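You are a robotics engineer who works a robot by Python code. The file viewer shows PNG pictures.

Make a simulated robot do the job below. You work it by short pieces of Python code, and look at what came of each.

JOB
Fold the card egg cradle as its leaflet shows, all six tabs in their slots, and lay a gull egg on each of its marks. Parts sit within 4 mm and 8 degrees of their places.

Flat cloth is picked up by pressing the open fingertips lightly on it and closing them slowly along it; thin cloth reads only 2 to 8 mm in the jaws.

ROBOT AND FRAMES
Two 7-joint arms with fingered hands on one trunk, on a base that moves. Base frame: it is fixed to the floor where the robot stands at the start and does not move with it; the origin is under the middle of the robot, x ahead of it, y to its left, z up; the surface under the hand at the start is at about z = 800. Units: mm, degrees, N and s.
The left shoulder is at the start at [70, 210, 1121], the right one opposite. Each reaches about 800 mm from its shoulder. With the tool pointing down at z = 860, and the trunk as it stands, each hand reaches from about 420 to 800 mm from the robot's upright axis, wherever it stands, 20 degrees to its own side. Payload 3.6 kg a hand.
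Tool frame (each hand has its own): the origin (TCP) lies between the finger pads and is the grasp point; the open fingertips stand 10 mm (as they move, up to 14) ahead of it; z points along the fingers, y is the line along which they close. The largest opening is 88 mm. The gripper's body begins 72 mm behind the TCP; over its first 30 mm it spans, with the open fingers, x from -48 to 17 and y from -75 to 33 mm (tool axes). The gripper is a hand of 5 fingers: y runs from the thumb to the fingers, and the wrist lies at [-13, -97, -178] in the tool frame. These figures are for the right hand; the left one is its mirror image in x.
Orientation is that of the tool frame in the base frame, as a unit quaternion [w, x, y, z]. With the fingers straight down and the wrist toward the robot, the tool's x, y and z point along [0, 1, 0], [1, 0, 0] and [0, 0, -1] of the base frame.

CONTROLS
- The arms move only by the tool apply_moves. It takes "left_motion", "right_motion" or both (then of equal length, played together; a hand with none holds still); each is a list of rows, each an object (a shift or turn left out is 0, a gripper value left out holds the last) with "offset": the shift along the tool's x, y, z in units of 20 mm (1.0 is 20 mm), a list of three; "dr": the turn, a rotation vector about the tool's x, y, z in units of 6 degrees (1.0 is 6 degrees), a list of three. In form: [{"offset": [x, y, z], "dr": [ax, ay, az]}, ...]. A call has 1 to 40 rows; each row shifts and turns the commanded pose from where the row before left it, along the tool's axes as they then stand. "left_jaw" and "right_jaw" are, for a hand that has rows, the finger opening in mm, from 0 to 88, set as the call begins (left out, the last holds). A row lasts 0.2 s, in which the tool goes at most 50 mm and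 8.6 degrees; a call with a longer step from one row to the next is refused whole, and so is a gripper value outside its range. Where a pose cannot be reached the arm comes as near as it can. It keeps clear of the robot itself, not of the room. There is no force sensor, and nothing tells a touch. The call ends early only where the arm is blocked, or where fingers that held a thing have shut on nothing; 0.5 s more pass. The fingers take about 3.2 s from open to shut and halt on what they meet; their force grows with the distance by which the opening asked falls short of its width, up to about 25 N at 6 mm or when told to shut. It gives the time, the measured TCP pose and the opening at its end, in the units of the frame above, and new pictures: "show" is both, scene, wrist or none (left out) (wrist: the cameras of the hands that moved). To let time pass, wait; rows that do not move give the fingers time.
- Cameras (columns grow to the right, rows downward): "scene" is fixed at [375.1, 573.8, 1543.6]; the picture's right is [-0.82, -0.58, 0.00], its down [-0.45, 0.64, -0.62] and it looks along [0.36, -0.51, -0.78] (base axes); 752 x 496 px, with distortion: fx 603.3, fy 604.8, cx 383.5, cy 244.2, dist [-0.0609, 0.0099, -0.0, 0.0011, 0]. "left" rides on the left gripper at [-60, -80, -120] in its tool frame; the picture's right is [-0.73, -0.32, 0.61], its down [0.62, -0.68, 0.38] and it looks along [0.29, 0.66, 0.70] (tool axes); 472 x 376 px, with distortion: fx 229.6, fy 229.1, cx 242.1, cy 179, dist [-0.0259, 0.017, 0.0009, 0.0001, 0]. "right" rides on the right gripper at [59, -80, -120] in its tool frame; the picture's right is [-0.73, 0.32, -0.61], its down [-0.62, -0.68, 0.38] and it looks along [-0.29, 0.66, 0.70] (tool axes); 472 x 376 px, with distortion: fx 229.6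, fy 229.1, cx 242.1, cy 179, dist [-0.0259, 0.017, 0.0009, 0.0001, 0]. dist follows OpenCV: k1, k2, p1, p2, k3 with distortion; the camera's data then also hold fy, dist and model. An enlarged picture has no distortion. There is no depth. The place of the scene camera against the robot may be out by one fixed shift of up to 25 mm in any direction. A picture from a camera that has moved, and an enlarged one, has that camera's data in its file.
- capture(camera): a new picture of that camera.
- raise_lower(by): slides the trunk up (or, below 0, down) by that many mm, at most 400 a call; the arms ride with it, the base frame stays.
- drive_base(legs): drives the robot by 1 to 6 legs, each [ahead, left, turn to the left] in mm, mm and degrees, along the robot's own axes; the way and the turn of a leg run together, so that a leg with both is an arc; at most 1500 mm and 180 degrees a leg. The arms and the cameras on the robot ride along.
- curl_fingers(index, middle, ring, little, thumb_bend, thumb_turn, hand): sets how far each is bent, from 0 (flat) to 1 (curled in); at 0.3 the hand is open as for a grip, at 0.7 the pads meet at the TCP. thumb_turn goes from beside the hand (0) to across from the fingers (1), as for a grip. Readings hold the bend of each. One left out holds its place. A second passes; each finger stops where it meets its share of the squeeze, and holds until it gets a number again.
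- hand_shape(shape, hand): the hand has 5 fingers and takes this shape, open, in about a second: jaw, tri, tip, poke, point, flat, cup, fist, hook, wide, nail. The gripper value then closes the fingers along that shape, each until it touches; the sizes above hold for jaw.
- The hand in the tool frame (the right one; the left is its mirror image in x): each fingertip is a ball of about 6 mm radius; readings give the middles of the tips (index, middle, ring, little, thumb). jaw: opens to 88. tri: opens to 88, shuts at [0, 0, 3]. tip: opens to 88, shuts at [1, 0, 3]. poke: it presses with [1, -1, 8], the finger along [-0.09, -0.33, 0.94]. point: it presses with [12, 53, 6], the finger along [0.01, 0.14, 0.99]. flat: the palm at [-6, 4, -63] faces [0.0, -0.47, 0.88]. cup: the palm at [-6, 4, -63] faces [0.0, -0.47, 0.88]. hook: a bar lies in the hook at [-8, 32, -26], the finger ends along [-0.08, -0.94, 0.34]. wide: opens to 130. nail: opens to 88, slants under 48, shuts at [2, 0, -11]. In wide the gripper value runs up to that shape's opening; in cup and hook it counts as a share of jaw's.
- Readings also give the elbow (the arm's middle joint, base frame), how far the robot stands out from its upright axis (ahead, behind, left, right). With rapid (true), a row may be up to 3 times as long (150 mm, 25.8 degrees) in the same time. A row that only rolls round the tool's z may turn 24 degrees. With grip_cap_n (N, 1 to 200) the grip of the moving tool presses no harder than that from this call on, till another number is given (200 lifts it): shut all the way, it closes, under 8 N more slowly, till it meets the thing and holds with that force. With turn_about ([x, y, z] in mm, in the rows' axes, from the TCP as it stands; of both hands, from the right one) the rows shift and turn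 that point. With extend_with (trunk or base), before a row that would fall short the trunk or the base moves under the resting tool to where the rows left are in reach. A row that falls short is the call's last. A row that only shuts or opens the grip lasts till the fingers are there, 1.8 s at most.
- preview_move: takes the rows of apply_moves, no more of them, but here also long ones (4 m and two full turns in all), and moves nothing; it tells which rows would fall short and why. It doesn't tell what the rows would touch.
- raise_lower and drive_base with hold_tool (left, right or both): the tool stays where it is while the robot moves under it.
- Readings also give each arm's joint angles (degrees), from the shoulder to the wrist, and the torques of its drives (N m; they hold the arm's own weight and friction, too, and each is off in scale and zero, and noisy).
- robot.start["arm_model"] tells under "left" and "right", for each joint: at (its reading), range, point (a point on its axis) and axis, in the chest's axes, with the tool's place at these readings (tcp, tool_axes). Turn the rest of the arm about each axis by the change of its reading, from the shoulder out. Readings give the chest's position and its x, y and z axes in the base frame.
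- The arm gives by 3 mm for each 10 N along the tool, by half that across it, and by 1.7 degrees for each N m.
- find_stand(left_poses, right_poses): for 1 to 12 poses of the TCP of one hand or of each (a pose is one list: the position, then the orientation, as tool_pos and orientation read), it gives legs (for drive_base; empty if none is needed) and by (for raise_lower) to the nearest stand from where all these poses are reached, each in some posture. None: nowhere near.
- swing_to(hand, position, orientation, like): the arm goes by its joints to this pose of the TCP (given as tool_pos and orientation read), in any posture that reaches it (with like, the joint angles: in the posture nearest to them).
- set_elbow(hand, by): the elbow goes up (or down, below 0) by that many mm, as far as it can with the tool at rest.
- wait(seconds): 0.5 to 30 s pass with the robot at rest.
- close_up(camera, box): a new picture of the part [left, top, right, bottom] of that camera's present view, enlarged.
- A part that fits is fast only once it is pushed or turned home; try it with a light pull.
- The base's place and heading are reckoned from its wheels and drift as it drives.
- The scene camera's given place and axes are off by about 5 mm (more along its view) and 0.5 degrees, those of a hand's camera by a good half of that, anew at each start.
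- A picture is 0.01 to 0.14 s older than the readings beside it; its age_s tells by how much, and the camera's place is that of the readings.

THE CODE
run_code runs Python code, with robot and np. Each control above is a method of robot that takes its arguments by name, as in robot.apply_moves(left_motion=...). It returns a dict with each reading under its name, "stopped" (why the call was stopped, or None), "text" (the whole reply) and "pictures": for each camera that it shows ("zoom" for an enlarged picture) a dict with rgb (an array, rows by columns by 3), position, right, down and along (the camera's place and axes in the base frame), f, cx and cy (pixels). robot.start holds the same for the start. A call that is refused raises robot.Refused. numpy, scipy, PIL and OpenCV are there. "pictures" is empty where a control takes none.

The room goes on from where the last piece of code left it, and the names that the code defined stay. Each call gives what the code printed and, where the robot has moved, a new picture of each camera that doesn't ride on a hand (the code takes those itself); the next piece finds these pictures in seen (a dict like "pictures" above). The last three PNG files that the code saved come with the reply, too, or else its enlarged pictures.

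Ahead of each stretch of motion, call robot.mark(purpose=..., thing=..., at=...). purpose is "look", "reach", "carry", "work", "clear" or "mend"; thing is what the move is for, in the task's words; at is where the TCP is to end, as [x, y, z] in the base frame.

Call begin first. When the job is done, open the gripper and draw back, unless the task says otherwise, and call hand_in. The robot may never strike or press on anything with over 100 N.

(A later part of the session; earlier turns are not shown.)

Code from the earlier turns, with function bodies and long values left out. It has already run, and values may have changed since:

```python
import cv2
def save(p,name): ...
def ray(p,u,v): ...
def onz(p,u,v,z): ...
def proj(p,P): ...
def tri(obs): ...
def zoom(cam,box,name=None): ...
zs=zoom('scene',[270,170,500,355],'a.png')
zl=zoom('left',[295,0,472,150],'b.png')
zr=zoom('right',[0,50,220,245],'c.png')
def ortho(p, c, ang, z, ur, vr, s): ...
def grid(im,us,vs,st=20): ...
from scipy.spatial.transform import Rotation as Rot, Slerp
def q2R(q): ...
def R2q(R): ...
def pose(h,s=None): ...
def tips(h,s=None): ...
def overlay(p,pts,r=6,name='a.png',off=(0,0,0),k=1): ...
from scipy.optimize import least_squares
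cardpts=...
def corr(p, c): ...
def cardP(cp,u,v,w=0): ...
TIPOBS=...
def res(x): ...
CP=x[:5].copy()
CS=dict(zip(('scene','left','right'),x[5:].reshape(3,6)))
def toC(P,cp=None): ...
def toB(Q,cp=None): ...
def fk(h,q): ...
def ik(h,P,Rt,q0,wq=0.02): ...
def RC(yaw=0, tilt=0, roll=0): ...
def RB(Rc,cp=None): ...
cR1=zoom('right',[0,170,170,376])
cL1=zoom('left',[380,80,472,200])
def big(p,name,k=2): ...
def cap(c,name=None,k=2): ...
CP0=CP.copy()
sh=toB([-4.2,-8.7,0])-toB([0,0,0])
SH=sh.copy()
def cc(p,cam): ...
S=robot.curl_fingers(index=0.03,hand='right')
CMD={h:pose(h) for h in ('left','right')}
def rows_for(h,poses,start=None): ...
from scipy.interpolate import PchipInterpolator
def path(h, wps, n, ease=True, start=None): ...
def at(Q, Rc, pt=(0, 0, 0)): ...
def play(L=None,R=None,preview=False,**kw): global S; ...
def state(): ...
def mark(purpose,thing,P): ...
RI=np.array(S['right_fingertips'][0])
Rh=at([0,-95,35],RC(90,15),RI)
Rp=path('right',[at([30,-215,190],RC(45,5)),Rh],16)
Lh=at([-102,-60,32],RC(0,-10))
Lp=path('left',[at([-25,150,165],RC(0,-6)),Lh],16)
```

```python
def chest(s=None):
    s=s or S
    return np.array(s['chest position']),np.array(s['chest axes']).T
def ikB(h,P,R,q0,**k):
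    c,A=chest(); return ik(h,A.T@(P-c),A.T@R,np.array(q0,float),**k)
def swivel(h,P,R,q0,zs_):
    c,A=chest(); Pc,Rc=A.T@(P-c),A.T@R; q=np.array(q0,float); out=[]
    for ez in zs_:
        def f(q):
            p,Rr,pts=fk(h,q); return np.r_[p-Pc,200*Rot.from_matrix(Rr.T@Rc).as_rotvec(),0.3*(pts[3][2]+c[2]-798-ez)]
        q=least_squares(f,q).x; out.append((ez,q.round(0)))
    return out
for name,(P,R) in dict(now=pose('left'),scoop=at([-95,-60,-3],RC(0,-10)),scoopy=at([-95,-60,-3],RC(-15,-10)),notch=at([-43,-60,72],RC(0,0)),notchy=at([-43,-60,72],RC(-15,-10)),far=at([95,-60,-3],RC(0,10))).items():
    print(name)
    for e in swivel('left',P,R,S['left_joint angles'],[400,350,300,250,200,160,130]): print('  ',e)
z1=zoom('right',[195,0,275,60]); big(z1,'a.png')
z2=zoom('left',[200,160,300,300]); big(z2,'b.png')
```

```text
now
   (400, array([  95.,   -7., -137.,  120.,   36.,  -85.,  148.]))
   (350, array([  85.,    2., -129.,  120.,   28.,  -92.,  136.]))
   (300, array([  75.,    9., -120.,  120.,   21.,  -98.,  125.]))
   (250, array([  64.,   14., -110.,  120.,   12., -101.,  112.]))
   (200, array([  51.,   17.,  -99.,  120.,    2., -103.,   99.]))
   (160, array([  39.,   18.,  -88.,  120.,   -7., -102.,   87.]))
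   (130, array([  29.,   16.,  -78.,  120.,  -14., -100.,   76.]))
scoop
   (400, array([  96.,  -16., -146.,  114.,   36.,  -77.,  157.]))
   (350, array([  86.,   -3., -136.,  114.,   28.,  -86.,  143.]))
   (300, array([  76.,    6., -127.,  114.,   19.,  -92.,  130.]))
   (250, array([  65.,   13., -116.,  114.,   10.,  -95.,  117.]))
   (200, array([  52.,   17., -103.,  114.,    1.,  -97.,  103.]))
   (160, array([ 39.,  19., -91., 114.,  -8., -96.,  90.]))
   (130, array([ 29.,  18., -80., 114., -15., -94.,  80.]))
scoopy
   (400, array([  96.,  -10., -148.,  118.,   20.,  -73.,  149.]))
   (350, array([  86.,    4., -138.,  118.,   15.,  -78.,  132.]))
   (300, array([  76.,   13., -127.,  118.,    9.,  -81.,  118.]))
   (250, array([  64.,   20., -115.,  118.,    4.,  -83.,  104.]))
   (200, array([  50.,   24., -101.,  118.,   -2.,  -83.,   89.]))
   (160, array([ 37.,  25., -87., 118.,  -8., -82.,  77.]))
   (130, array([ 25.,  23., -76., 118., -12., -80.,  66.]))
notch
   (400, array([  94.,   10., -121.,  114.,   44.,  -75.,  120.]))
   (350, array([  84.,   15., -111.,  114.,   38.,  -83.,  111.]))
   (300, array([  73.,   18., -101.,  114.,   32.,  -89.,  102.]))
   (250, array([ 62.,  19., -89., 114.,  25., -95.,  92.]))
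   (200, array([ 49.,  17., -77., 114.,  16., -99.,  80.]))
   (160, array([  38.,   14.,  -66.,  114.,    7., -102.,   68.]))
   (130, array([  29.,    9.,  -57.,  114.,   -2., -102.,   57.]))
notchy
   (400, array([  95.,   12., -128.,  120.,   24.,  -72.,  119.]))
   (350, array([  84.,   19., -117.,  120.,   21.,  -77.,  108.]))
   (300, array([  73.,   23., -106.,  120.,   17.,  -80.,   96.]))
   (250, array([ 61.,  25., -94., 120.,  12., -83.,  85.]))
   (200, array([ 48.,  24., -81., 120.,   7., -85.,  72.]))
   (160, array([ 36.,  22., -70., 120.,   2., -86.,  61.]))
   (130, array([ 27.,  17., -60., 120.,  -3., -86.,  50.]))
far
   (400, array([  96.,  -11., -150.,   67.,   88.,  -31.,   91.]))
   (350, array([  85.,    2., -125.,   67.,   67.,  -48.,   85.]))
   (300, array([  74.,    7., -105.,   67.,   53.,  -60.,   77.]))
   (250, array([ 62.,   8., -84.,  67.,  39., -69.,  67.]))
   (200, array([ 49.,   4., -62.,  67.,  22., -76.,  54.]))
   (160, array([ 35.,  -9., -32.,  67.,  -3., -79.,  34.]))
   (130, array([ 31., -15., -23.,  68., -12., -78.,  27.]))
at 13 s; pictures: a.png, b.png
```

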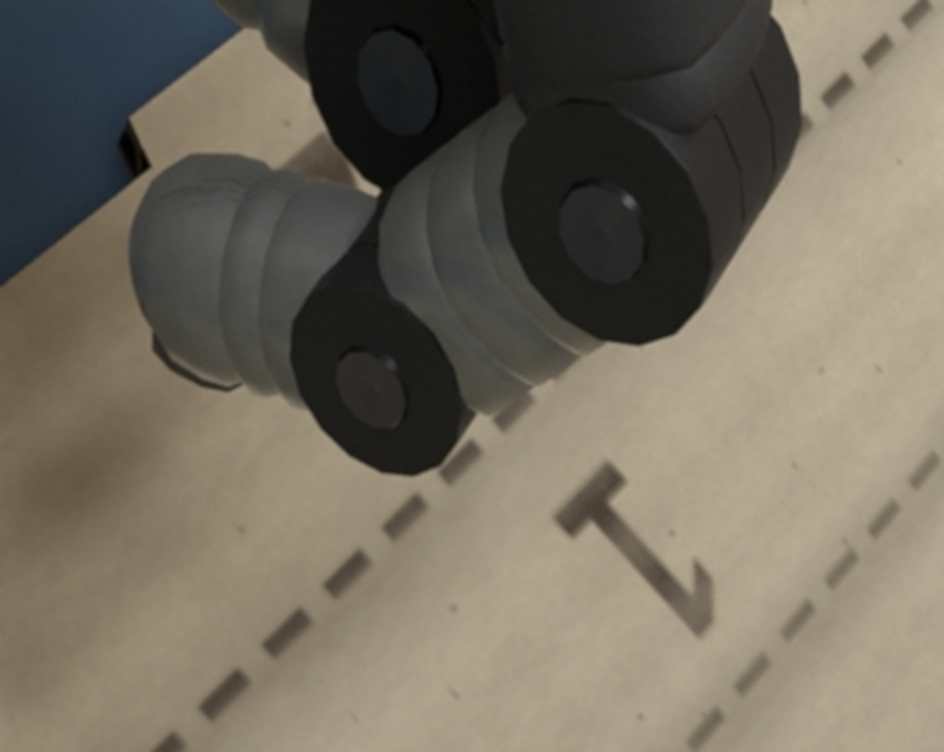

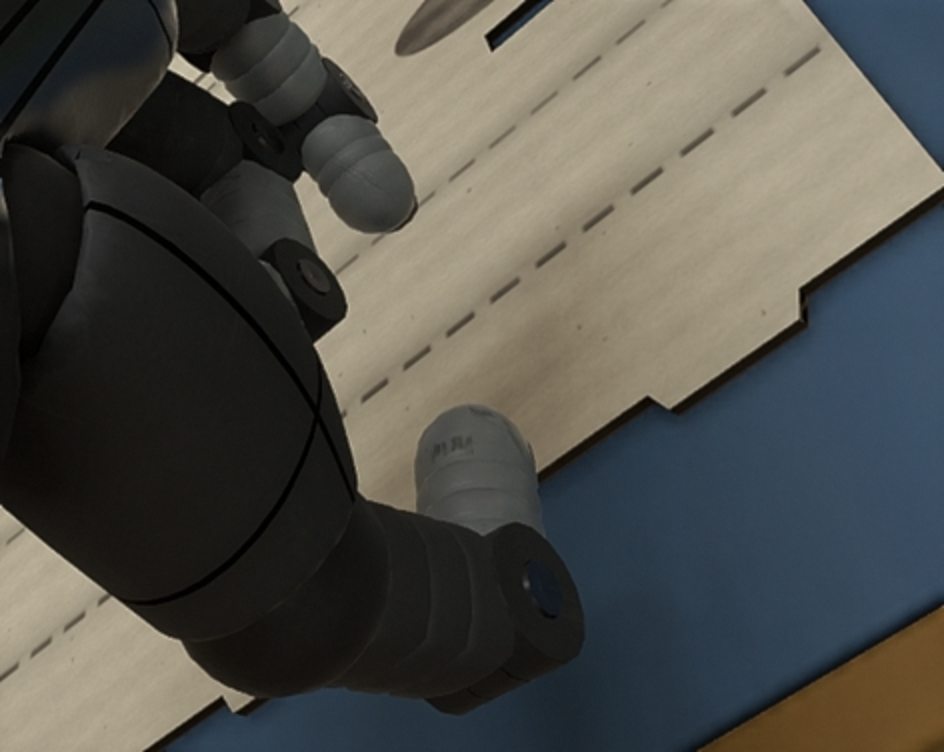

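```python
def ontool(p,u,v,h,x):
    o,d=ray(p,u,v); P,R=pose(h); o=R.T@(o-P); d=R.T@d; return o+d*(x-o[0])/d[0]
H=lambda *q:(q[0]/2-.25,q[1]/2-.25)
a=cc(z1,'right'); b=cc(z2,'left')
print('idx',ontool(a,*H(218,262),'left',-1.6),ontool(a,*H(372,388),'left',-8.6),ontool(a,*H(603,232),'left',-9.6))
print('idxL',ontool(b,*H(369,187),'left',-1.6),ontool(b,*H(348,88),'left',-8.6))
print('thb',ontool(b,*H(477,465),'left',-1.1),ontool(b,*H(541,588),'left',-9))
fL=zoom('left',[215,85,350,250]); fR=zoom('right',[120,20,335,180])
allpts=[(u*CP[4],v*CP[4],2) for u,v in list(cardpts.values())+[(-42.1,-122.3),(-72,-122.3),(42.1,-122.3),(72,-122.3),(-104.3,-98.5),(-104.3,-73.5),(-108.3,-97),(-108.3,-75)]]
overlay(cc(fL,'left'),np.vstack([toB(allpts)]),r=1,name='a.png',k=2)
overlay(cc(fR,'right'),np.vstack([toB(allpts)]),r=1,name='b.png',k=2)
print(proj(cc(fL,'left'),tips('right')[0])*2+.5,proj(a,tips('left')[0])*2+.5,proj(b,tips('left')[[0,4]])*2+.5)
S2=S
```

```text
idx [ -1.6   22.63 -10.72] [ -8.6   36.67 -16.27] [ -9.6   46.04 -34.04]
idxL [ -1.6   18.92 -12.5 ] [ -8.6   26.09 -21.3 ]
thb [ -1.1  -21.62 -12.34] [ -9.   -41.46 -24.94]
[[298.55 166.91]] [[193.7  265.57]] [[378.89 182.61]
 [477.6  458.05]]
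at 13 s; pictures: a.png, b.png
```

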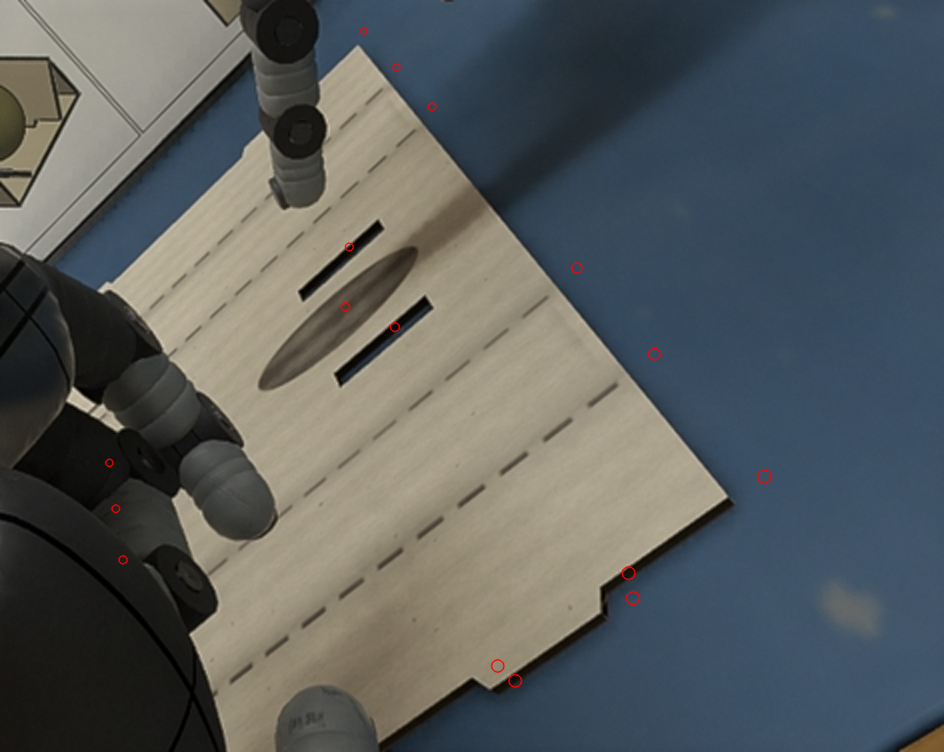

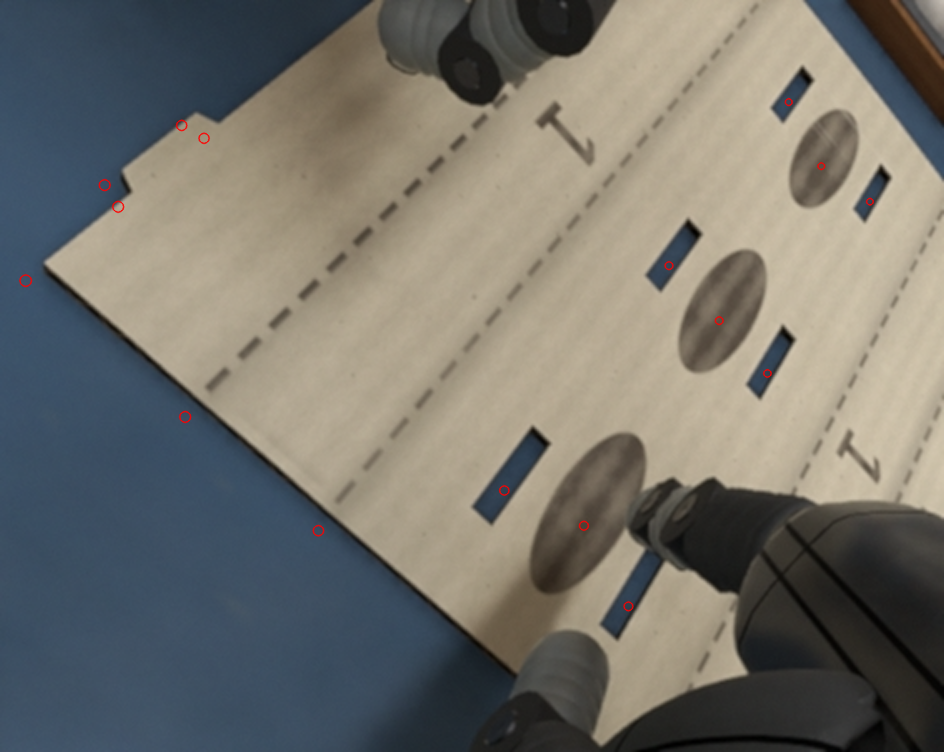

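```python
def template(s=4):
    K=4; N=260*s*K; im=np.zeros((N,N),np.uint8)
    def px(u,v): return [(130-v)*s*K+K/2-.5,(130-u)*s*K+K/2-.5]
    def poly(pts,c): cv2.fillPoly(im,[np.round(np.array([px(*p) for p in pts])).astype(np.int32)],c)
    im[:]=55
    poly([(104.3,122.3),(104.3,-122.3),(-104.3,-122.3),(-104.3,122.3)],200)
    for sg in (1,-1):
        for v in (-86,0,86):
            poly([(sg*104,v-12.6),(sg*108.2,v-10.8),(sg*108.2,v+10.8),(sg*104,v+12.6)],200)
            poly([(sg*15.75,v-13.5),(sg*21.4,v-13.5),(sg*21.4,v+13.5),(sg*15.75,v+13.5)],45)
    for v in (-78.2,0,78.2): poly([(8.8*np.sin(t),v+25.2*np.cos(t)) for t in np.linspace(0,2*np.pi,80)],110)
    return cv2.resize(im,None,fx=1/K,fy=1/K,interpolation=cv2.INTER_AREA)
TP=cv2.GaussianBlur(template(),(0,0),1.2)
FE=[(sg*18.6,v,7,18) for sg in(1,-1) for v in(-86,0,86)]+[(sg*106,v,8,18) for sg in(1,-1) for v in(-86,0,86)]+[(sg*104.3,t*122.3,7,7) for sg in(1,-1) for t in(1,-1)]+[(0,v,12,29) for v in(-78.2,0,78.2)]
def match(pc,cp,FE=FE,thr=0.93,m=7):
    s=4; g=np.arange(140,-140,-1/s); vv,uu=np.meshgrid(g,g)
    P=toB(np.stack([uu*cp[4],vv*cp[4],0*uu+2],-1),cp); q=proj(pc,P.reshape(-1,3)).reshape(uu.shape+(2,)).astype(np.float32)
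    im=cv2.remap(np.ascontiguousarray(pc['rgb'][...,0]),q[...,0],q[...,1],cv2.INTER_LINEAR); out=[]
    Hh,W=pc['rgb'].shape[:2]; ok=(q[...,0]>0)&(q[...,0]<W-1)&(q[...,1]>0)&(q[...,1]<Hh-1)
    for u,v,du,dv in FE:
        i=int(round((130-u)*s)); j=int(round((130-v)*s)); t=TP[i-du*s:i+du*s,j-dv*s:j+dv*s]
        i+=10*s;j+=10*s
        if not ok[i-du*s:i+du*s,j-dv*s:j+dv*s].all(): continue
        w=im[i-(du+m)*s:i+(du+m)*s,j-(dv+m)*s:j+(dv+m)*s]
        r=cv2.matchTemplate(w,t,cv2.TM_CCOEFF_NORMED); a,b=np.unravel_index(r.argmax(),r.shape)
        if r.max()<thr or min(a,b)==0 or max(a,b)==2*m*s: continue
        sp=lambda x,y,z:0.5*(x-z)/(x-2*y+z)
        da=a+sp(r[a-1,b],r[a,b],r[a+1,b])-m*s; db=b+sp(r[a,b-1],r[a,b],r[a,b+1])-m*s
        out.append(((u,v),proj(pc,toB([(u-da/s)*cp[4],(v-db/s)*cp[4],2],cp))[0]))
    return out
VIEWS=[]
def addview(key,cam,p,ep,**k):
    pc=corr(p,CS[cam]); o=match(pc,CP0 if ep==0 else CP,**k); VIEWS.append((key,cam,p,ep,o)); print(key,len(o))
addview('s','scene',zs,0); addview('l0','left',zl,0); addview('r0','right',zr,0)
addview('l1','left',cL1,1); addview('r1','right',cR1,1)
addview('l2','left',fL,1); addview('r2','right',fR,1)
addview('l2','left',zoom('left',[110,250,240,350]),1); addview('r2','right',zoom('right',[260,0,380,130]),1)
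tr2,tl2=tips('right'),tips('left')
TIP2=[(('scene','left','right')[i],None,p,P,q,sg*1.3) for i,p,P,q,sg in TIPOBS]+[('left',None,z2,tl2[0],H(369,187),.9),('left',None,z2,tl2[4],H(477,465),.9),('right','r2',z1,tl2[0],H(218,262),1.3),('left','l2',fL,tr2[0],H(300,183),1.3)]
def bundle():
    keys=sorted({v[0] for v in VIEWS if v[0]!='s'}); ci={'scene':0,'left':1,'right':2}; ne=max(v[3] for v in VIEWS)
    def unpack(x):
        cps=[x[:5]]+[np.r_[x[23+3*e:25+3*e],x[2],x[25+3*e],x[4]] for e in range(ne)]
        return cps,x[5:23].reshape(3,6),dict(zip(keys,x[23+3*ne:].reshape(-1,6)))
    def res(x):
        cps,cs,nz=unpack(x); r=[]
        for key,cam,p,ep,o in VIEWS:
            if not o: continue
            pc=corr(p,cs[ci[cam]]+nz.get(key,0)); P=np.array([cardP(cps[ep],*uv) for uv,_ in o]); Z=(P-pc['position'])@pc['along']
            r+=list(((proj(pc,P)-np.array([q for _,q in o]))*Z[:,None]/p['f']/0.2).ravel())
        for cam,key,p,P,q,sg in TIP2:
            Z=(P-p['position'])@p['along']; r+=list((proj(corr(p,cs[ci[cam]]+nz.get(key,0)),P)[0]-q)*Z/p['f']/sg)
        r+=list(cs[0,:3]/14)+list(cs[0,3:]/.4)
        for i in (1,2): r+=list(cs[i,:3]/2.5)+list(cs[i,3:]/.3)
        for k in keys: r+=list(nz[k][:3]/.7)+list(nz[k][3:]/.15)
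        return np.array(r)
    s=least_squares(res,np.r_[CP0,CS['scene'],CS['left'],CS['right'],np.tile(CP[[0,1,3]],ne),np.zeros(6*len(keys))],loss='soft_l1',f_scale=2)
    cps,cs,nz=unpack(s.x); print(cps,'\n',cs,'\n',nz,'\nsd',np.sqrt(np.diag(np.linalg.inv(s.jac.T@s.jac)))[:5],'scale %.4f'%cps[0][4],'rms',np.sqrt((s.fun**2).mean()))
    return cps,cs,nz
cps,cs,nz=bundle()
```

```text
s 19
l0 15
r0 16
l1 2
r1 8
l2 5
r2 8
l2 1
r2 8
[array([693.75, 101.07, 801.32, -16.9 ,   1.02]), array([689.27,  96.55, 801.32, -17.15,   1.02])] 
 [[ 10.74   3.15 -20.13   0.27   0.24   0.31]
 [ -0.95  -0.09  -6.17   0.18   0.08  -0.21]
 [  2.53   2.04   0.67  -0.18   0.05   0.04]] 
 {'l0': array([ 0.51, -0.15,  0.1 ,  0.05,  0.11,  0.01]), 'l1': array([-0.11,  0.08,  0.08, -0.03, -0.05,  0.01]), 'l2': array([-0.25, -0.24, -1.67,  0.1 , -0.03, -0.07]), 'r0': array([ 0.16,  0.09, -0.07, -0.06, -0.02, -0.07]), 'r1': array([-0.61, -0.35,  0.22,  0.07, -0.07,  0.14]), 'r2': array([-0.06,  0.82, -0.58, -0.09,  0.04, -0.02])} 
sd [0.75 0.71 0.77 0.12 0.  ] scale 1.0221 rms 0.4858866575311504
at 13 s; pictures: 059_zoom.png, 060_zoom.png
```

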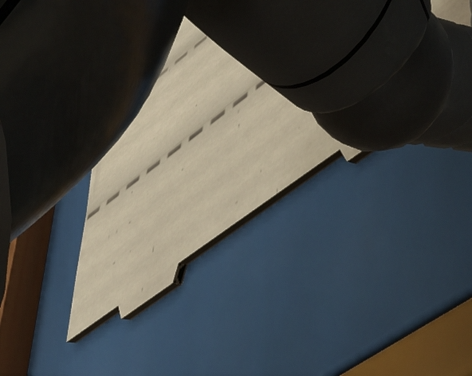

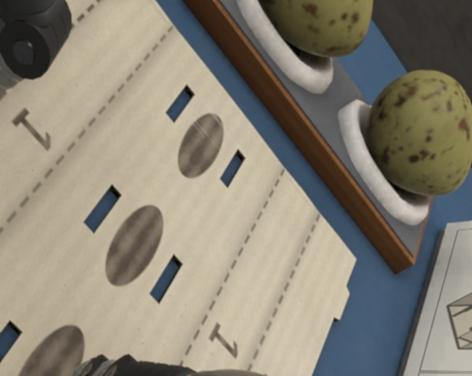

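```python
CP0=cps[0].copy(); CP=cps[1].copy(); CP[2]=801.6; CS=dict(zip(('scene','left','right'),cs)); CP1=cps[1].copy()
def cc(p,cam):
    q=corr(p,CS[cam])
    if cam=='scene':
        Rz=Rot.from_euler('z',CP1[3]-CP0[3],degrees=True).as_matrix()
        q['position']=Rz@(q['position']-CP0[:3])+CP1[:3]+[0,0,.3]
        for k in('right','down','along'): q[k]=Rz@q[k]
    return q
def sync(*hs):
    for h in hs: CMD[h]=pose(h)
sync('left','right')
LT=np.array(S['left_fingertips'][4]); LI=np.array(S['left_fingertips'][0])
Lh=at([-123,-62,13],RC(-20,-10),LT); Rh=at([0,-95,5],RC(98,15),RI)
Lp=path('left',[Lh],7); Rp=path('right',[at([0,-95,14],RC(98,15),RI)],4); Rp+=path('right',[Rh],3,start=Rp[-1])
mark('reach','card egg cradle',Lh[0])
play(Lp,Rp)
pl=cap('left','a.png');pr=cap('right','b.png'); print(toC(S['left_elbow']),S['chest position'])
```

```text
left tcp [-99.92 -66.78   5.8 ] err [1.74 1.81 0.65] rot [-0.31  0.13 -0.06] w 29.1
   idx [-82.45 -74.85  18.84] [-1.6, 21.2, -9.4] thb [-121.31  -60.22   13.52] [-1.1, -20.6, -11.6]
   q [93.2, -2.8, -143.7, 120.1, 14.8, -73.9, 139.2] tq [11.22, 0.29, 2.81, 1.23, -0.49, -0.4, 0.05]
right tcp [  23.34 -172.54    7.6 ] err [1.67 1.24 0.15] rot [-0.13  0.04 -0.25] w 42.2
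   idx [  2.27 -89.05   9.09] [8.9, 82.4, -23.4] thb [   4.15 -143.78   22.31] [14.9, 26.4, -22.2]
   q [77.7, 35.9, -106.0, 83.5, 102.3, -52.4, -57.8] tq [11.94, -0.72, 4.24, 1.36, 0.19, 0.17, 0.13]
[-103.72  139.15  384.8 ] [223.9, 197.9, 1191.0]
at 15 s; pictures: scene, a.png, b.png
```

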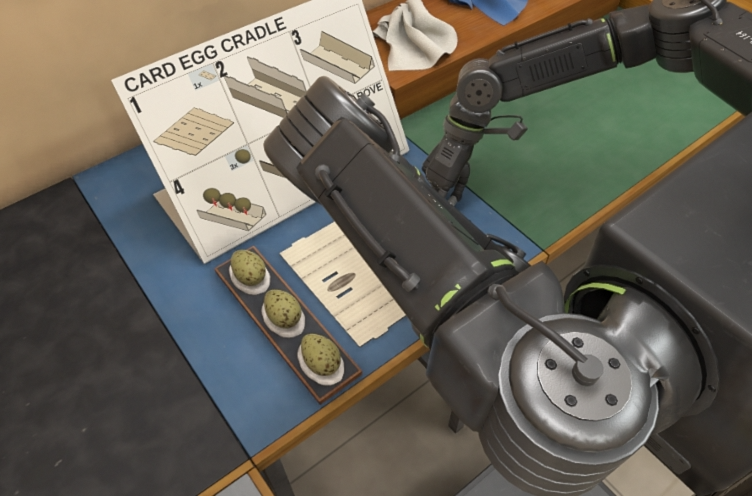

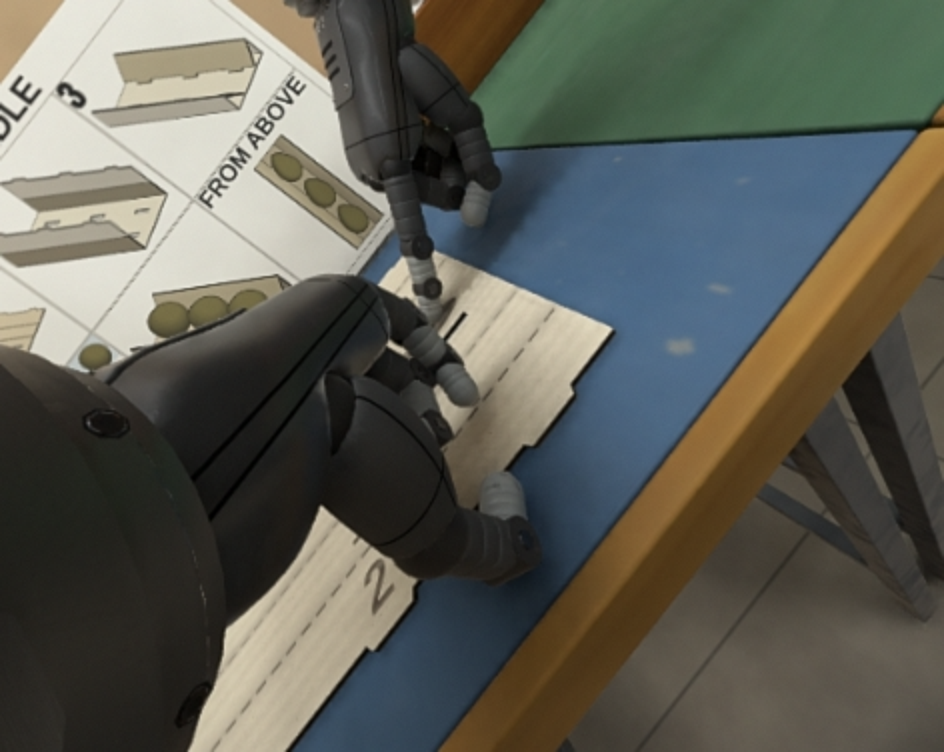

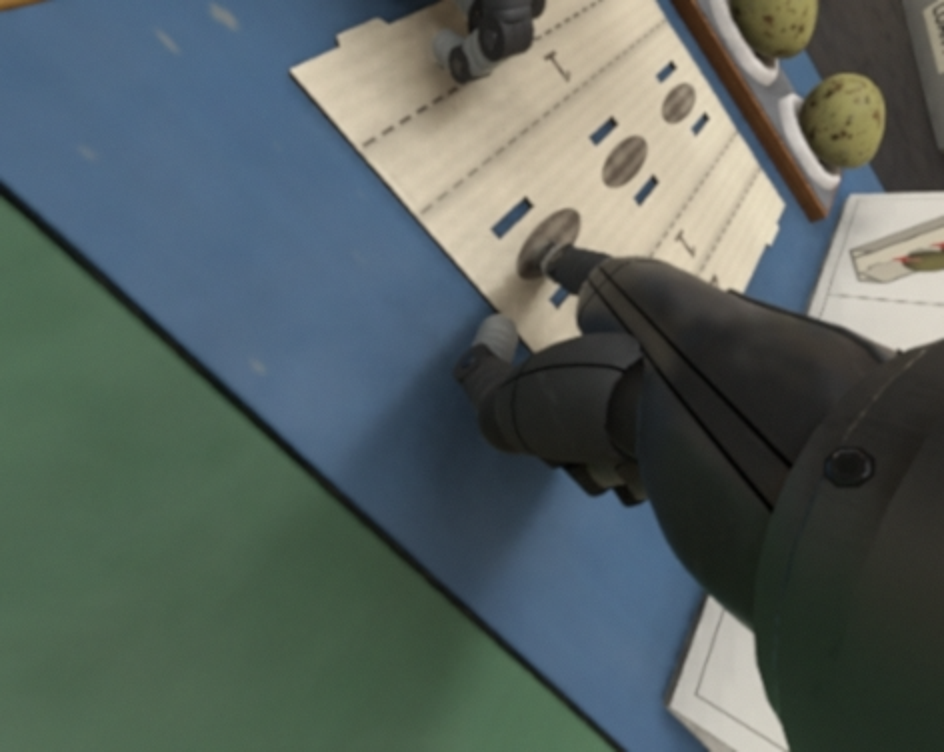

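```python
def cardfit(views,FEs=None,thr=0.9):
    # planar shift of the card (du,dv,dyaw) seen in each corrected view
    for pc in views:
        o=match(pc,CP,FE=FEs or FE,thr=thr,m=9)
        if len(o)<2: print('few',len(o)); continue
        A=np.array([uv for uv,_ in o])*CP[4]; B=np.array([toC(onz(pc,*q,CP[2]))[:2] for _,q in o])
        f=lambda x:(A@Rot.from_euler('z',x[2],degrees=True).as_matrix()[:2,:2].T+x[:2]-B).ravel()
        s=least_squares(f,[0,0,0],loss='soft_l1',f_scale=.3); print('card shift',s.x,len(o),np.abs(s.fun).max().round(2))
sync('left','right')
p,R=CMD['right']; Rp=path('right',[(p+R@np.array([0,-3,6.]),R)],4)
Lh=at([-117,-62,7],RC(-20,-10),LT); Lp=path('left',[Lh],4)
mark('reach','near edge of the card',Lh[0])
play(Lp,Rp)
cardfit([cc(zoom('right',[140,0,380,180]),'right'),cc(zoom('scene',[270,200,430,355]),'scene'),cc(zoom('left',[160,130,320,350]),'left')])
big(zoom('left',[205,190,305,290]),'a.png')
```

```text
left tcp [-95.94 -69.53  -1.  ] err [-0.27 -0.94 -0.15] rot [-0.31  0.13 -0.06] w 29.4
   idx [-78.46 -77.59  12.04] [-1.6, 21.2, -9.4] thb [-117.32  -62.97    6.72] [-1.1, -20.6, -11.6]
   q [87.9, 2.8, -139.0, 118.4, 12.7, -74.7, 131.1] tq [11.28, -0.07, 3.22, 1.29, -0.57, -0.35, 0.03]
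right tcp [  23.74 -173.15    5.9 ] err [-0.23  3.79  3.33] rot [-1.04 -0.05 -0.12] w 40.5
   idx [  2.49 -92.53   5.29] [9.3, 80.6, -19.2] thb [   4.52 -144.7    21.17] [14.9, 26.4, -22.2]
   q [77.1, 36.2, -105.3, 82.8, 103.5, -52.4, -59.6] tq [9.17, 2.27, 1.85, -0.69, -0.96, -0.5, -0.03]
card shift [ 1.82 -2.55  0.26] 8 0.94
card shift [ 0.98 -1.28  0.27] 2 0.02
card shift [ 1.52 -3.19  0.08] 2 0.34
at 17 s; pictures: scene, a.png
```

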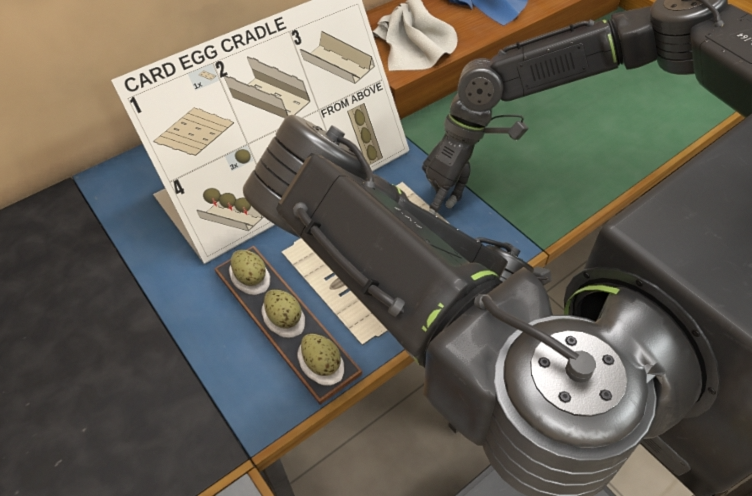

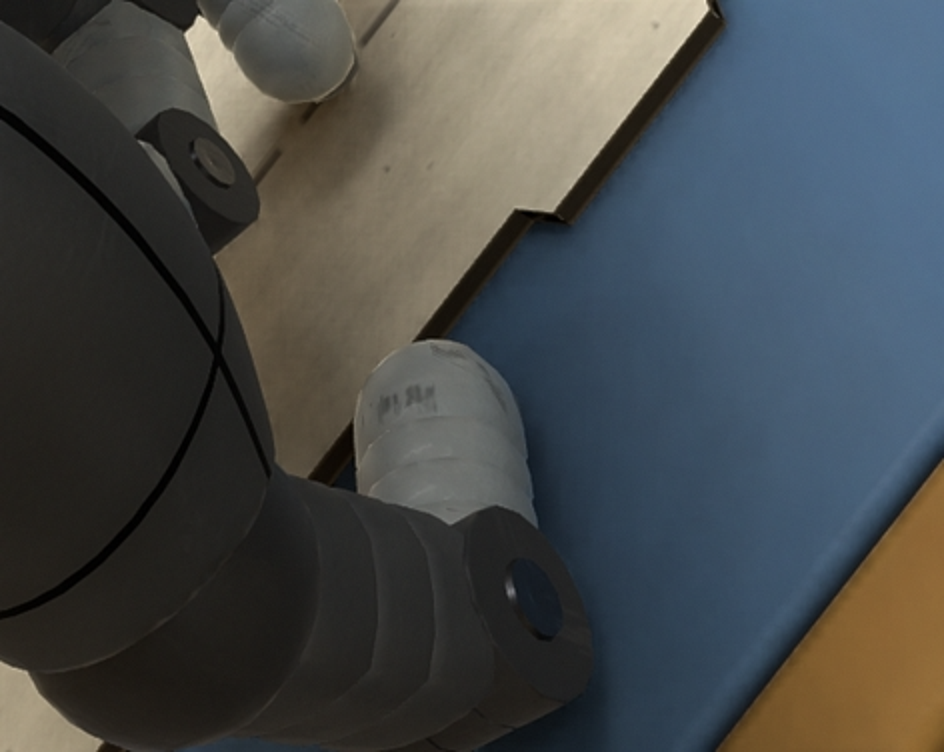

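```python
def shiftcard(du,dv,da):
    P=toB([du,dv,2]); CP[:2]=P[:2]; CP[3]+=da
shiftcard(1.5,-2.6,0.2)
def jac(h,s,pt):
    q=np.array(s[h+'_joint angles'],float); c,A=chest(s); J=np.zeros((3,7))
    f=lambda q:(lambda p,R,_:A@(p+R@pt))(*fk(h,q))
    for i in range(7):
        d=np.zeros(7); d[i]=.1; J[:,i]=(f(q+d)-f(q-d))/np.radians(.2)/1000
    return Rot.from_euler('z',-CP[3],degrees=True).as_matrix()@J
def force(h,tq0,pt,s=None):
    s=s or S; J=jac(h,s,np.asarray(pt,float)); w=1/np.array([.6,.6,.4,.4,.12,.12,.08])
    dt=np.array(s[h+'_joint torques'])-tq0
    return -np.linalg.lstsq(J.T*w[:,None],dt*w,rcond=None)[0]
TQR=np.array([12.4,-.5,4.8,1.1,.22,.17,.15]); TQL=np.array(S['left_joint torques'])
print('force on right',force('right',TQR,RI))
sync('left')
Lh=at([-111,-58,4.3],RC(-20,-10),LT); mark('reach','near edge of the card',Lh[0])
play(path('left',[Lh],3))
print('force on left',force('left',TQL,LT),'right',force('right',TQR,RI))
big(zoom('left',[205,190,305,290]),'a.png')
```

```text
force on right [-0.57  3.68  6.71]
left tcp [-92.37 -63.41  -1.8 ] err [-2.7   1.19  1.75] rot [ 0.25 -0.25 -0.05] w 30.3
   idx [-74.76 -71.46  11.06] [-1.6, 21.2, -9.4] thb [-114.02  -55.81    5.93] [-0.3, -21.3, -11.5]
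   q [85.0, 7.2, -135.6, 117.5, 11.5, -73.5, 125.6] tq [11.1, 0.84, 2.29, -0.33, -0.23, -0.45, -0.1]
right tcp [  22.13 -172.57    6.5 ] err [0.27 1.84 3.93] rot [-0.94 -0.14  0.12] w 39.8
   idx [  0.8  -92.11   6.49] [10.0, 80.2, -19.9] thb [   3.08 -143.96   21.67] [14.9, 26.4, -22.2]
   q [77.0, 36.2, -105.3, 82.5, 103.6, -52.3, -59.8] tq [9.49, 0.19, 1.52, 0.34, -0.63, -0.42, 0.0]
force on left [-2.95 -0.18  5.36] right [0.54 1.18 7.3 ]
at 18 s; pictures: scene, a.png
```

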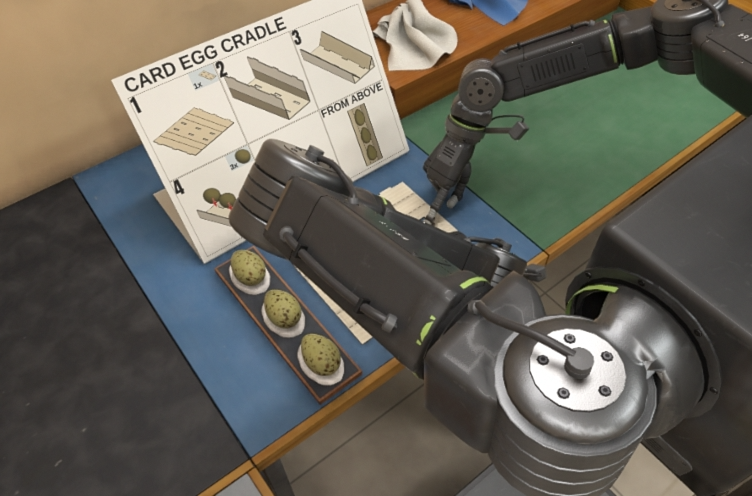

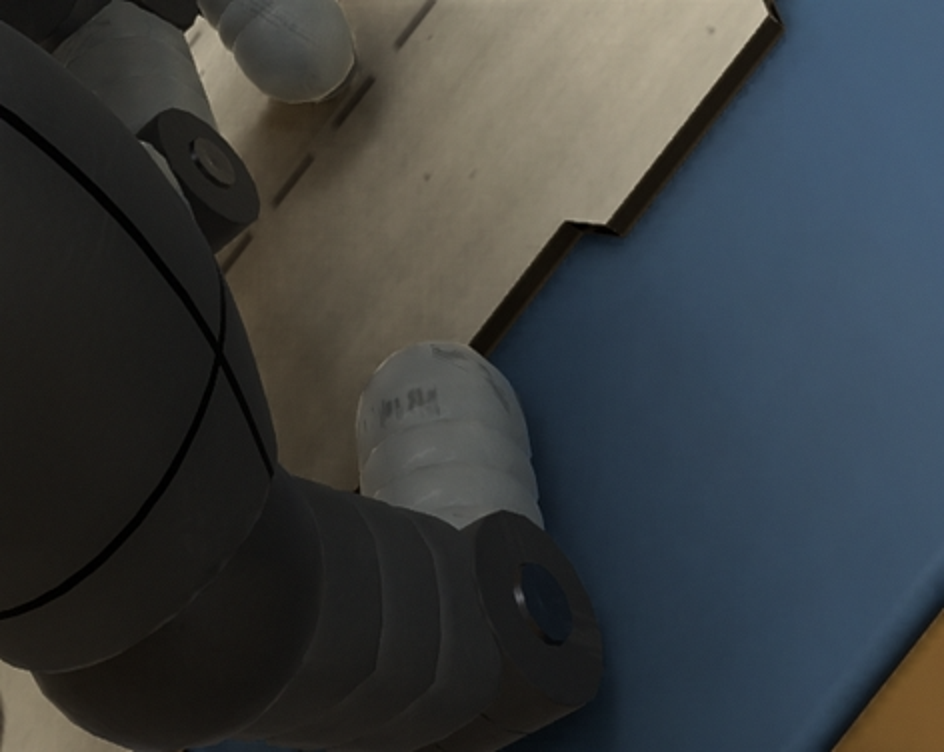

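```python
def rel(h,d,n=3,ease=True):
    p,R=CMD[h]; return path(h,[(p+toB(d)-toB([0,0,0]),R)],n,ease)
Lp=rel('left',[9.5,0,0.3],4); mark('work','near wall of the card',Lp[-1][0])
play(Lp)
print('force on left',force('left',TQL,LT),'right',force('right',TQR,RI))
big(zoom('left',[205,190,305,290]),'a.png')
zz=zoom('right',[135,0,275,110]); big(zz,'b.png')
FLOOR=FE[:6]+FE[-3:]
cardfit([cc(zoom('right',[140,0,380,180]),'right')],FLOOR)
```

```text
left tcp [-85.02 -64.2   -0.6 ] err [-4.85  0.4   2.65] rot [ 0.56 -0.36  0.09] w 31.7
   idx [-67.36 -72.3   12.16] [-1.6, 21.2, -9.4] thb [-110.28  -56.69    7.  ] [-1.7, -24.7, -11.8]
   q [80.7, 11.9, -130.0, 116.4, 10.4, -73.0, 117.9] tq [13.6, 1.44, 3.78, -2.25, -1.27, -1.06, 0.02]
right tcp [  23.08 -171.23    8.3 ] err [1.22 3.18 5.73] rot [-1.41 -0.16  0.59] w 38.0
   idx [  3.38 -92.83   6.52] [9.3, 78.5, -17.0] thb [   4.23 -142.6    23.69] [14.9, 26.4, -22.2]
   q [77.0, 36.3, -105.0, 82.3, 103.9, -52.2, -59.8] tq [7.17, 0.46, -0.48, 1.61, -0.58, -1.26, -0.2]
force on left [-8.73  2.09  3.67] right [4.38 1.69 9.34]
card shift [ 6.43 -4.41 -1.44] 7 0.45
at 20 s; pictures: scene, a.png, b.png
```

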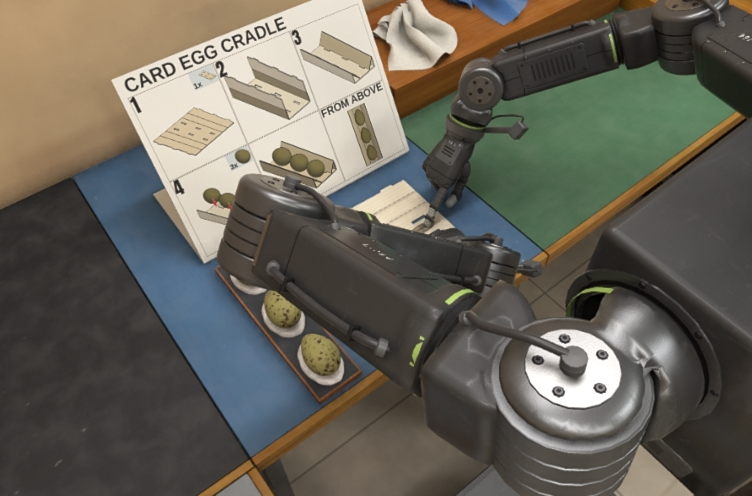

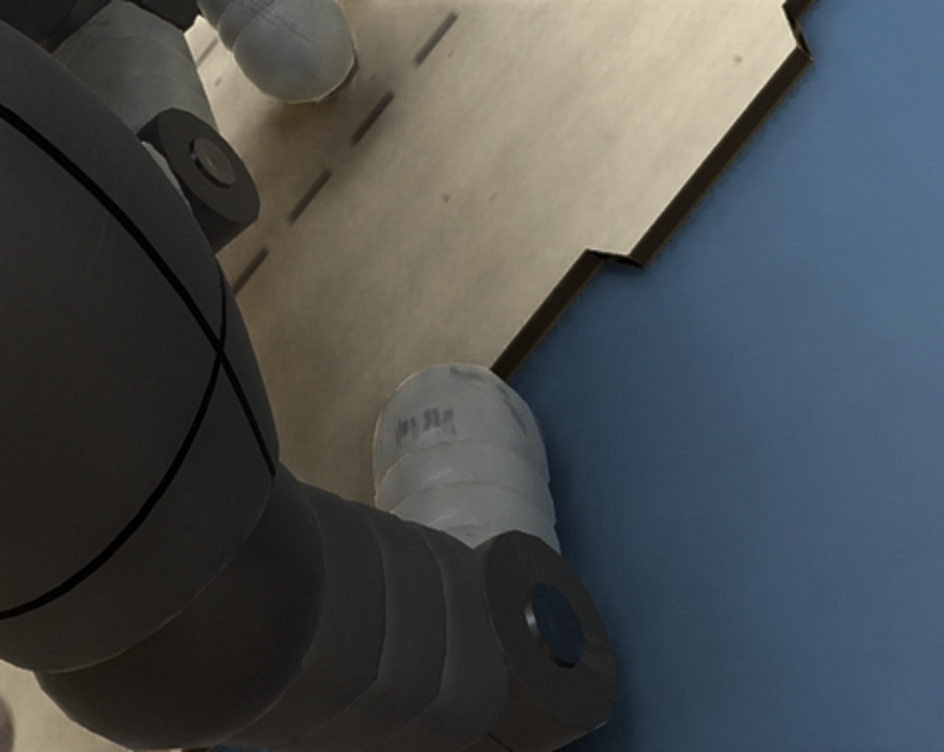

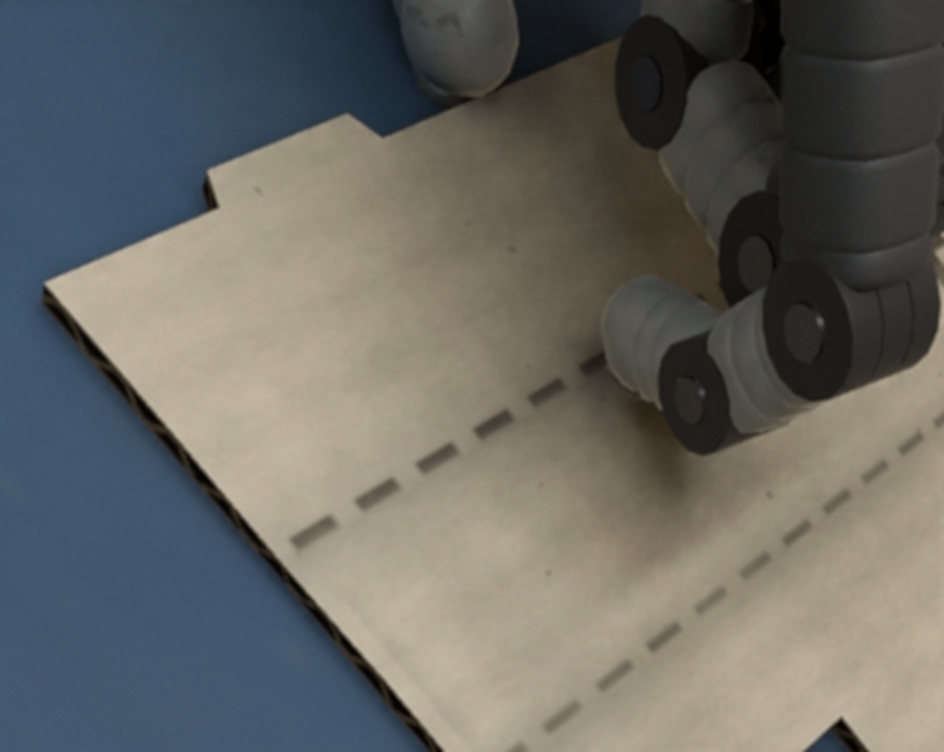

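```python
def pnp(p,cam,obs,sp=1.5,sr=0.4):
    # obs: list of (card point, pixel); returns extra correction so that the camera is posed against the card itself
    P=toB(np.array([o[0] for o in obs],float)); q=np.array([o[1] for o in obs],float); b=cc(p,cam)
    def mk(x,b=b):
        c=corr(b,x[:6]); Rz=Rot.from_euler('z',-x[8],degrees=True).as_matrix(); o=toB([x[6],x[7],0])
        c['position']=Rz@(c['position']-o)+toB([0,0,0])
        for k in('right','down','along'): c[k]=Rz@c[k]
        return c
    def f(x):
        c=mk(x); Z=(P-c['position'])@c['along']
        return np.r_[((proj(c,P)-q)*Z[:,None]/p['f']/.2).ravel(),x[:3]/sp,x[3:6]/sr,x[6:8]/10,x[8]/5]
    s=least_squares(f,np.zeros(9),loss='soft_l1',f_scale=2); print(cam,'cam',s.x[:6],'card',s.x[6:],'n',len(obs),'max',np.abs(s.fun[:-9]).max().round(1))
    return (lambda pp:mk(s.x,cc(pp,cam))),s.x
def autoobs(p,cam,FEs=None,thr=.9):
    return [((u*CP[4],v*CP[4],2),q) for (u,v),q in match(cc(p,cam),CP,FE=FEs or FLOOR,thr=thr,m=9)]
shiftcard(6.4,-4.4,-1.44)
pa=zoom('right',[140,0,400,180]); mkR,xR=pnp(pa,'right',autoobs(pa,'right'))
c=mkR(zz)
for n,q,v in [('corner',(45,283),-125),('tabR',(208,171),-99),('tabL',(348,114),-77),('tabLroot',(385,137),-75)]:
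    o,d=ray(c,*H(*q)); o2=toC(o); d2=toC(o+d)-o2; print(n,o2+d2*(2-o2[2])/d2[2],o2+d2*(v-o2[1])/d2[1])
o,d=ray(c,*H(468,48)); o2=toC(o); d2=toC(o+d)-o2
for w in (6,8,10): print('ball',o2+d2*(w-o2[2])/d2[2])
zl2=zoom('left',[215,120,335,270]); big(zl2,'a.png')
big(zoom('right',[200,0,250,30]),'b.png')
```

```text
right cam [ 0.19 -0.07 -0.34  0.01  0.04 -0.  ] card [ 0.21  1.05 -0.02] n 7 max 0.3
corner [-106.04 -124.81    2.  ] [-105.9  -125.      2.27]
tabR [-109.92  -98.85    2.  ] [-109.82  -99.      2.17]
tabL [-109.93  -76.84    2.  ] [-109.84  -77.      2.15]
tabLroot [-106.15  -74.41    2.  ] [-105.84  -75.      2.56]
ball [-109.37  -58.38    6.  ]
ball [-108.19  -60.8     8.  ]
ball [-107.02  -63.22   10.  ]
at 20 s; pictures: a.png, b.png
```

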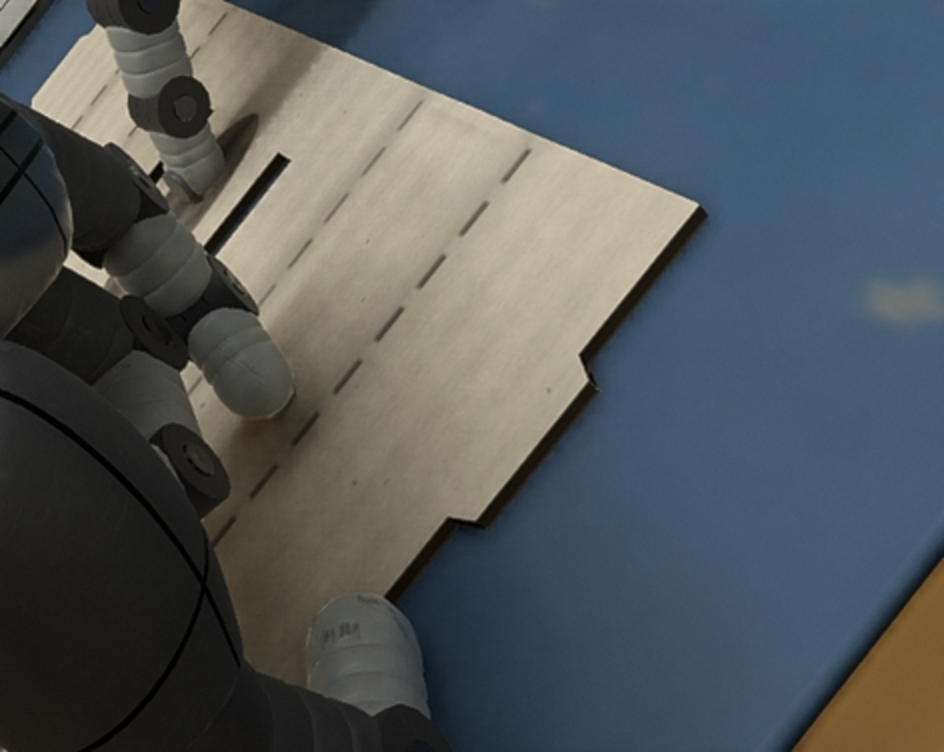

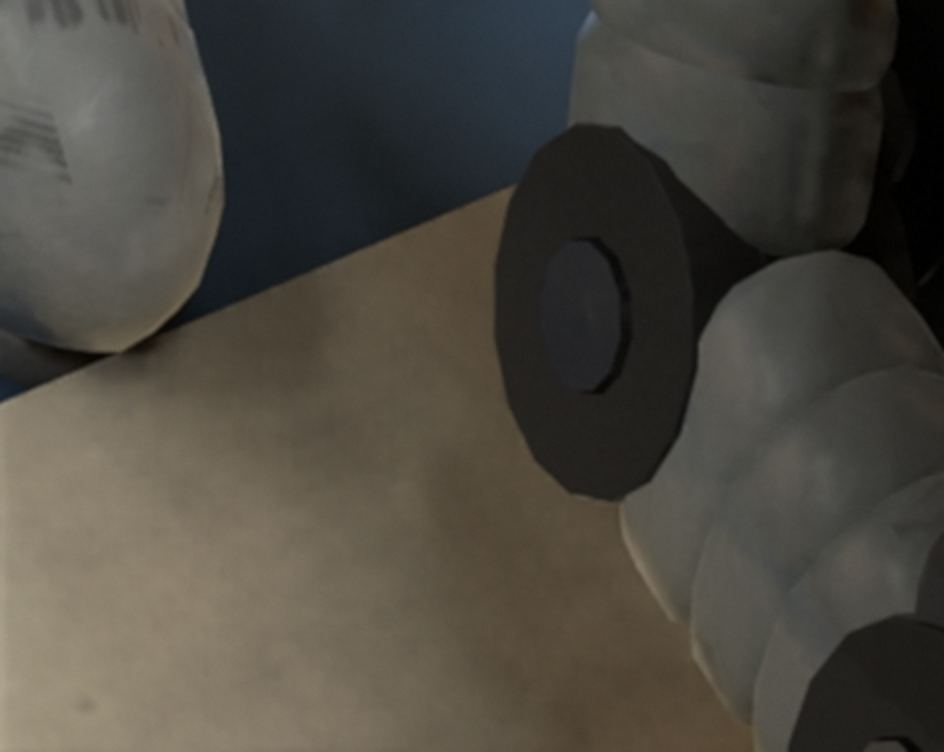

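```python
shiftcard(*xR[6:])
def relp(h,ds,n,ease=True):
    p,R=CMD[h]; return path(h,[(p+toB(d)-toB([0,0,0]),R) for d in ds],n,ease)
Lp=relp('left',[[-1.5,0,3],[-1.5,0,18]],6); mark('work','near wall of the card',Lp[-1][0])
play(Lp)
def forces(): print('force on left',force('left',TQL,LT),'right',force('right',TQR,RI))
forces()
zl2=zoom('left',[205,110,345,290]); big(zl2,'a.png')
zz=zoom('right',[135,0,300,130]); big(zz,'b.png')
```

```text
left tcp [-85.61 -62.94  15.2 ] err [1.1  0.49 0.45] rot [ 0.09 -0.19 -0.05] w 29.2
   idx [-67.84 -70.53  28.11] [-1.6, 21.2, -9.4] thb [-107.8   -55.68   23.31] [-0.2, -21.6, -12.0]
   q [79.8, 14.8, -126.0, 118.8, 10.7, -74.8, 113.5] tq [12.25, -0.53, 3.89, 1.86, -0.58, -0.15, 0.04]
right tcp [  18.57 -170.43    3.  ] err [-1.01  0.17  0.43] rot [ 0.11 -0.01  0.  ] w 45.7
   idx [ -5.02 -82.68   8.31] [8.8, 86.0, -28.5] thb [  -1.25 -142.07   17.65] [14.9, 26.4, -22.2]
   q [77.2, 36.0, -105.9, 82.8, 102.5, -52.3, -58.8] tq [12.4, -0.09, 3.95, 0.66, -0.07, 0.13, 0.19]
force on left [ 1.3   0.3  -2.19] right [-0.68  0.55  1.66]
at 22 s; pictures: scene, a.png, b.png
```

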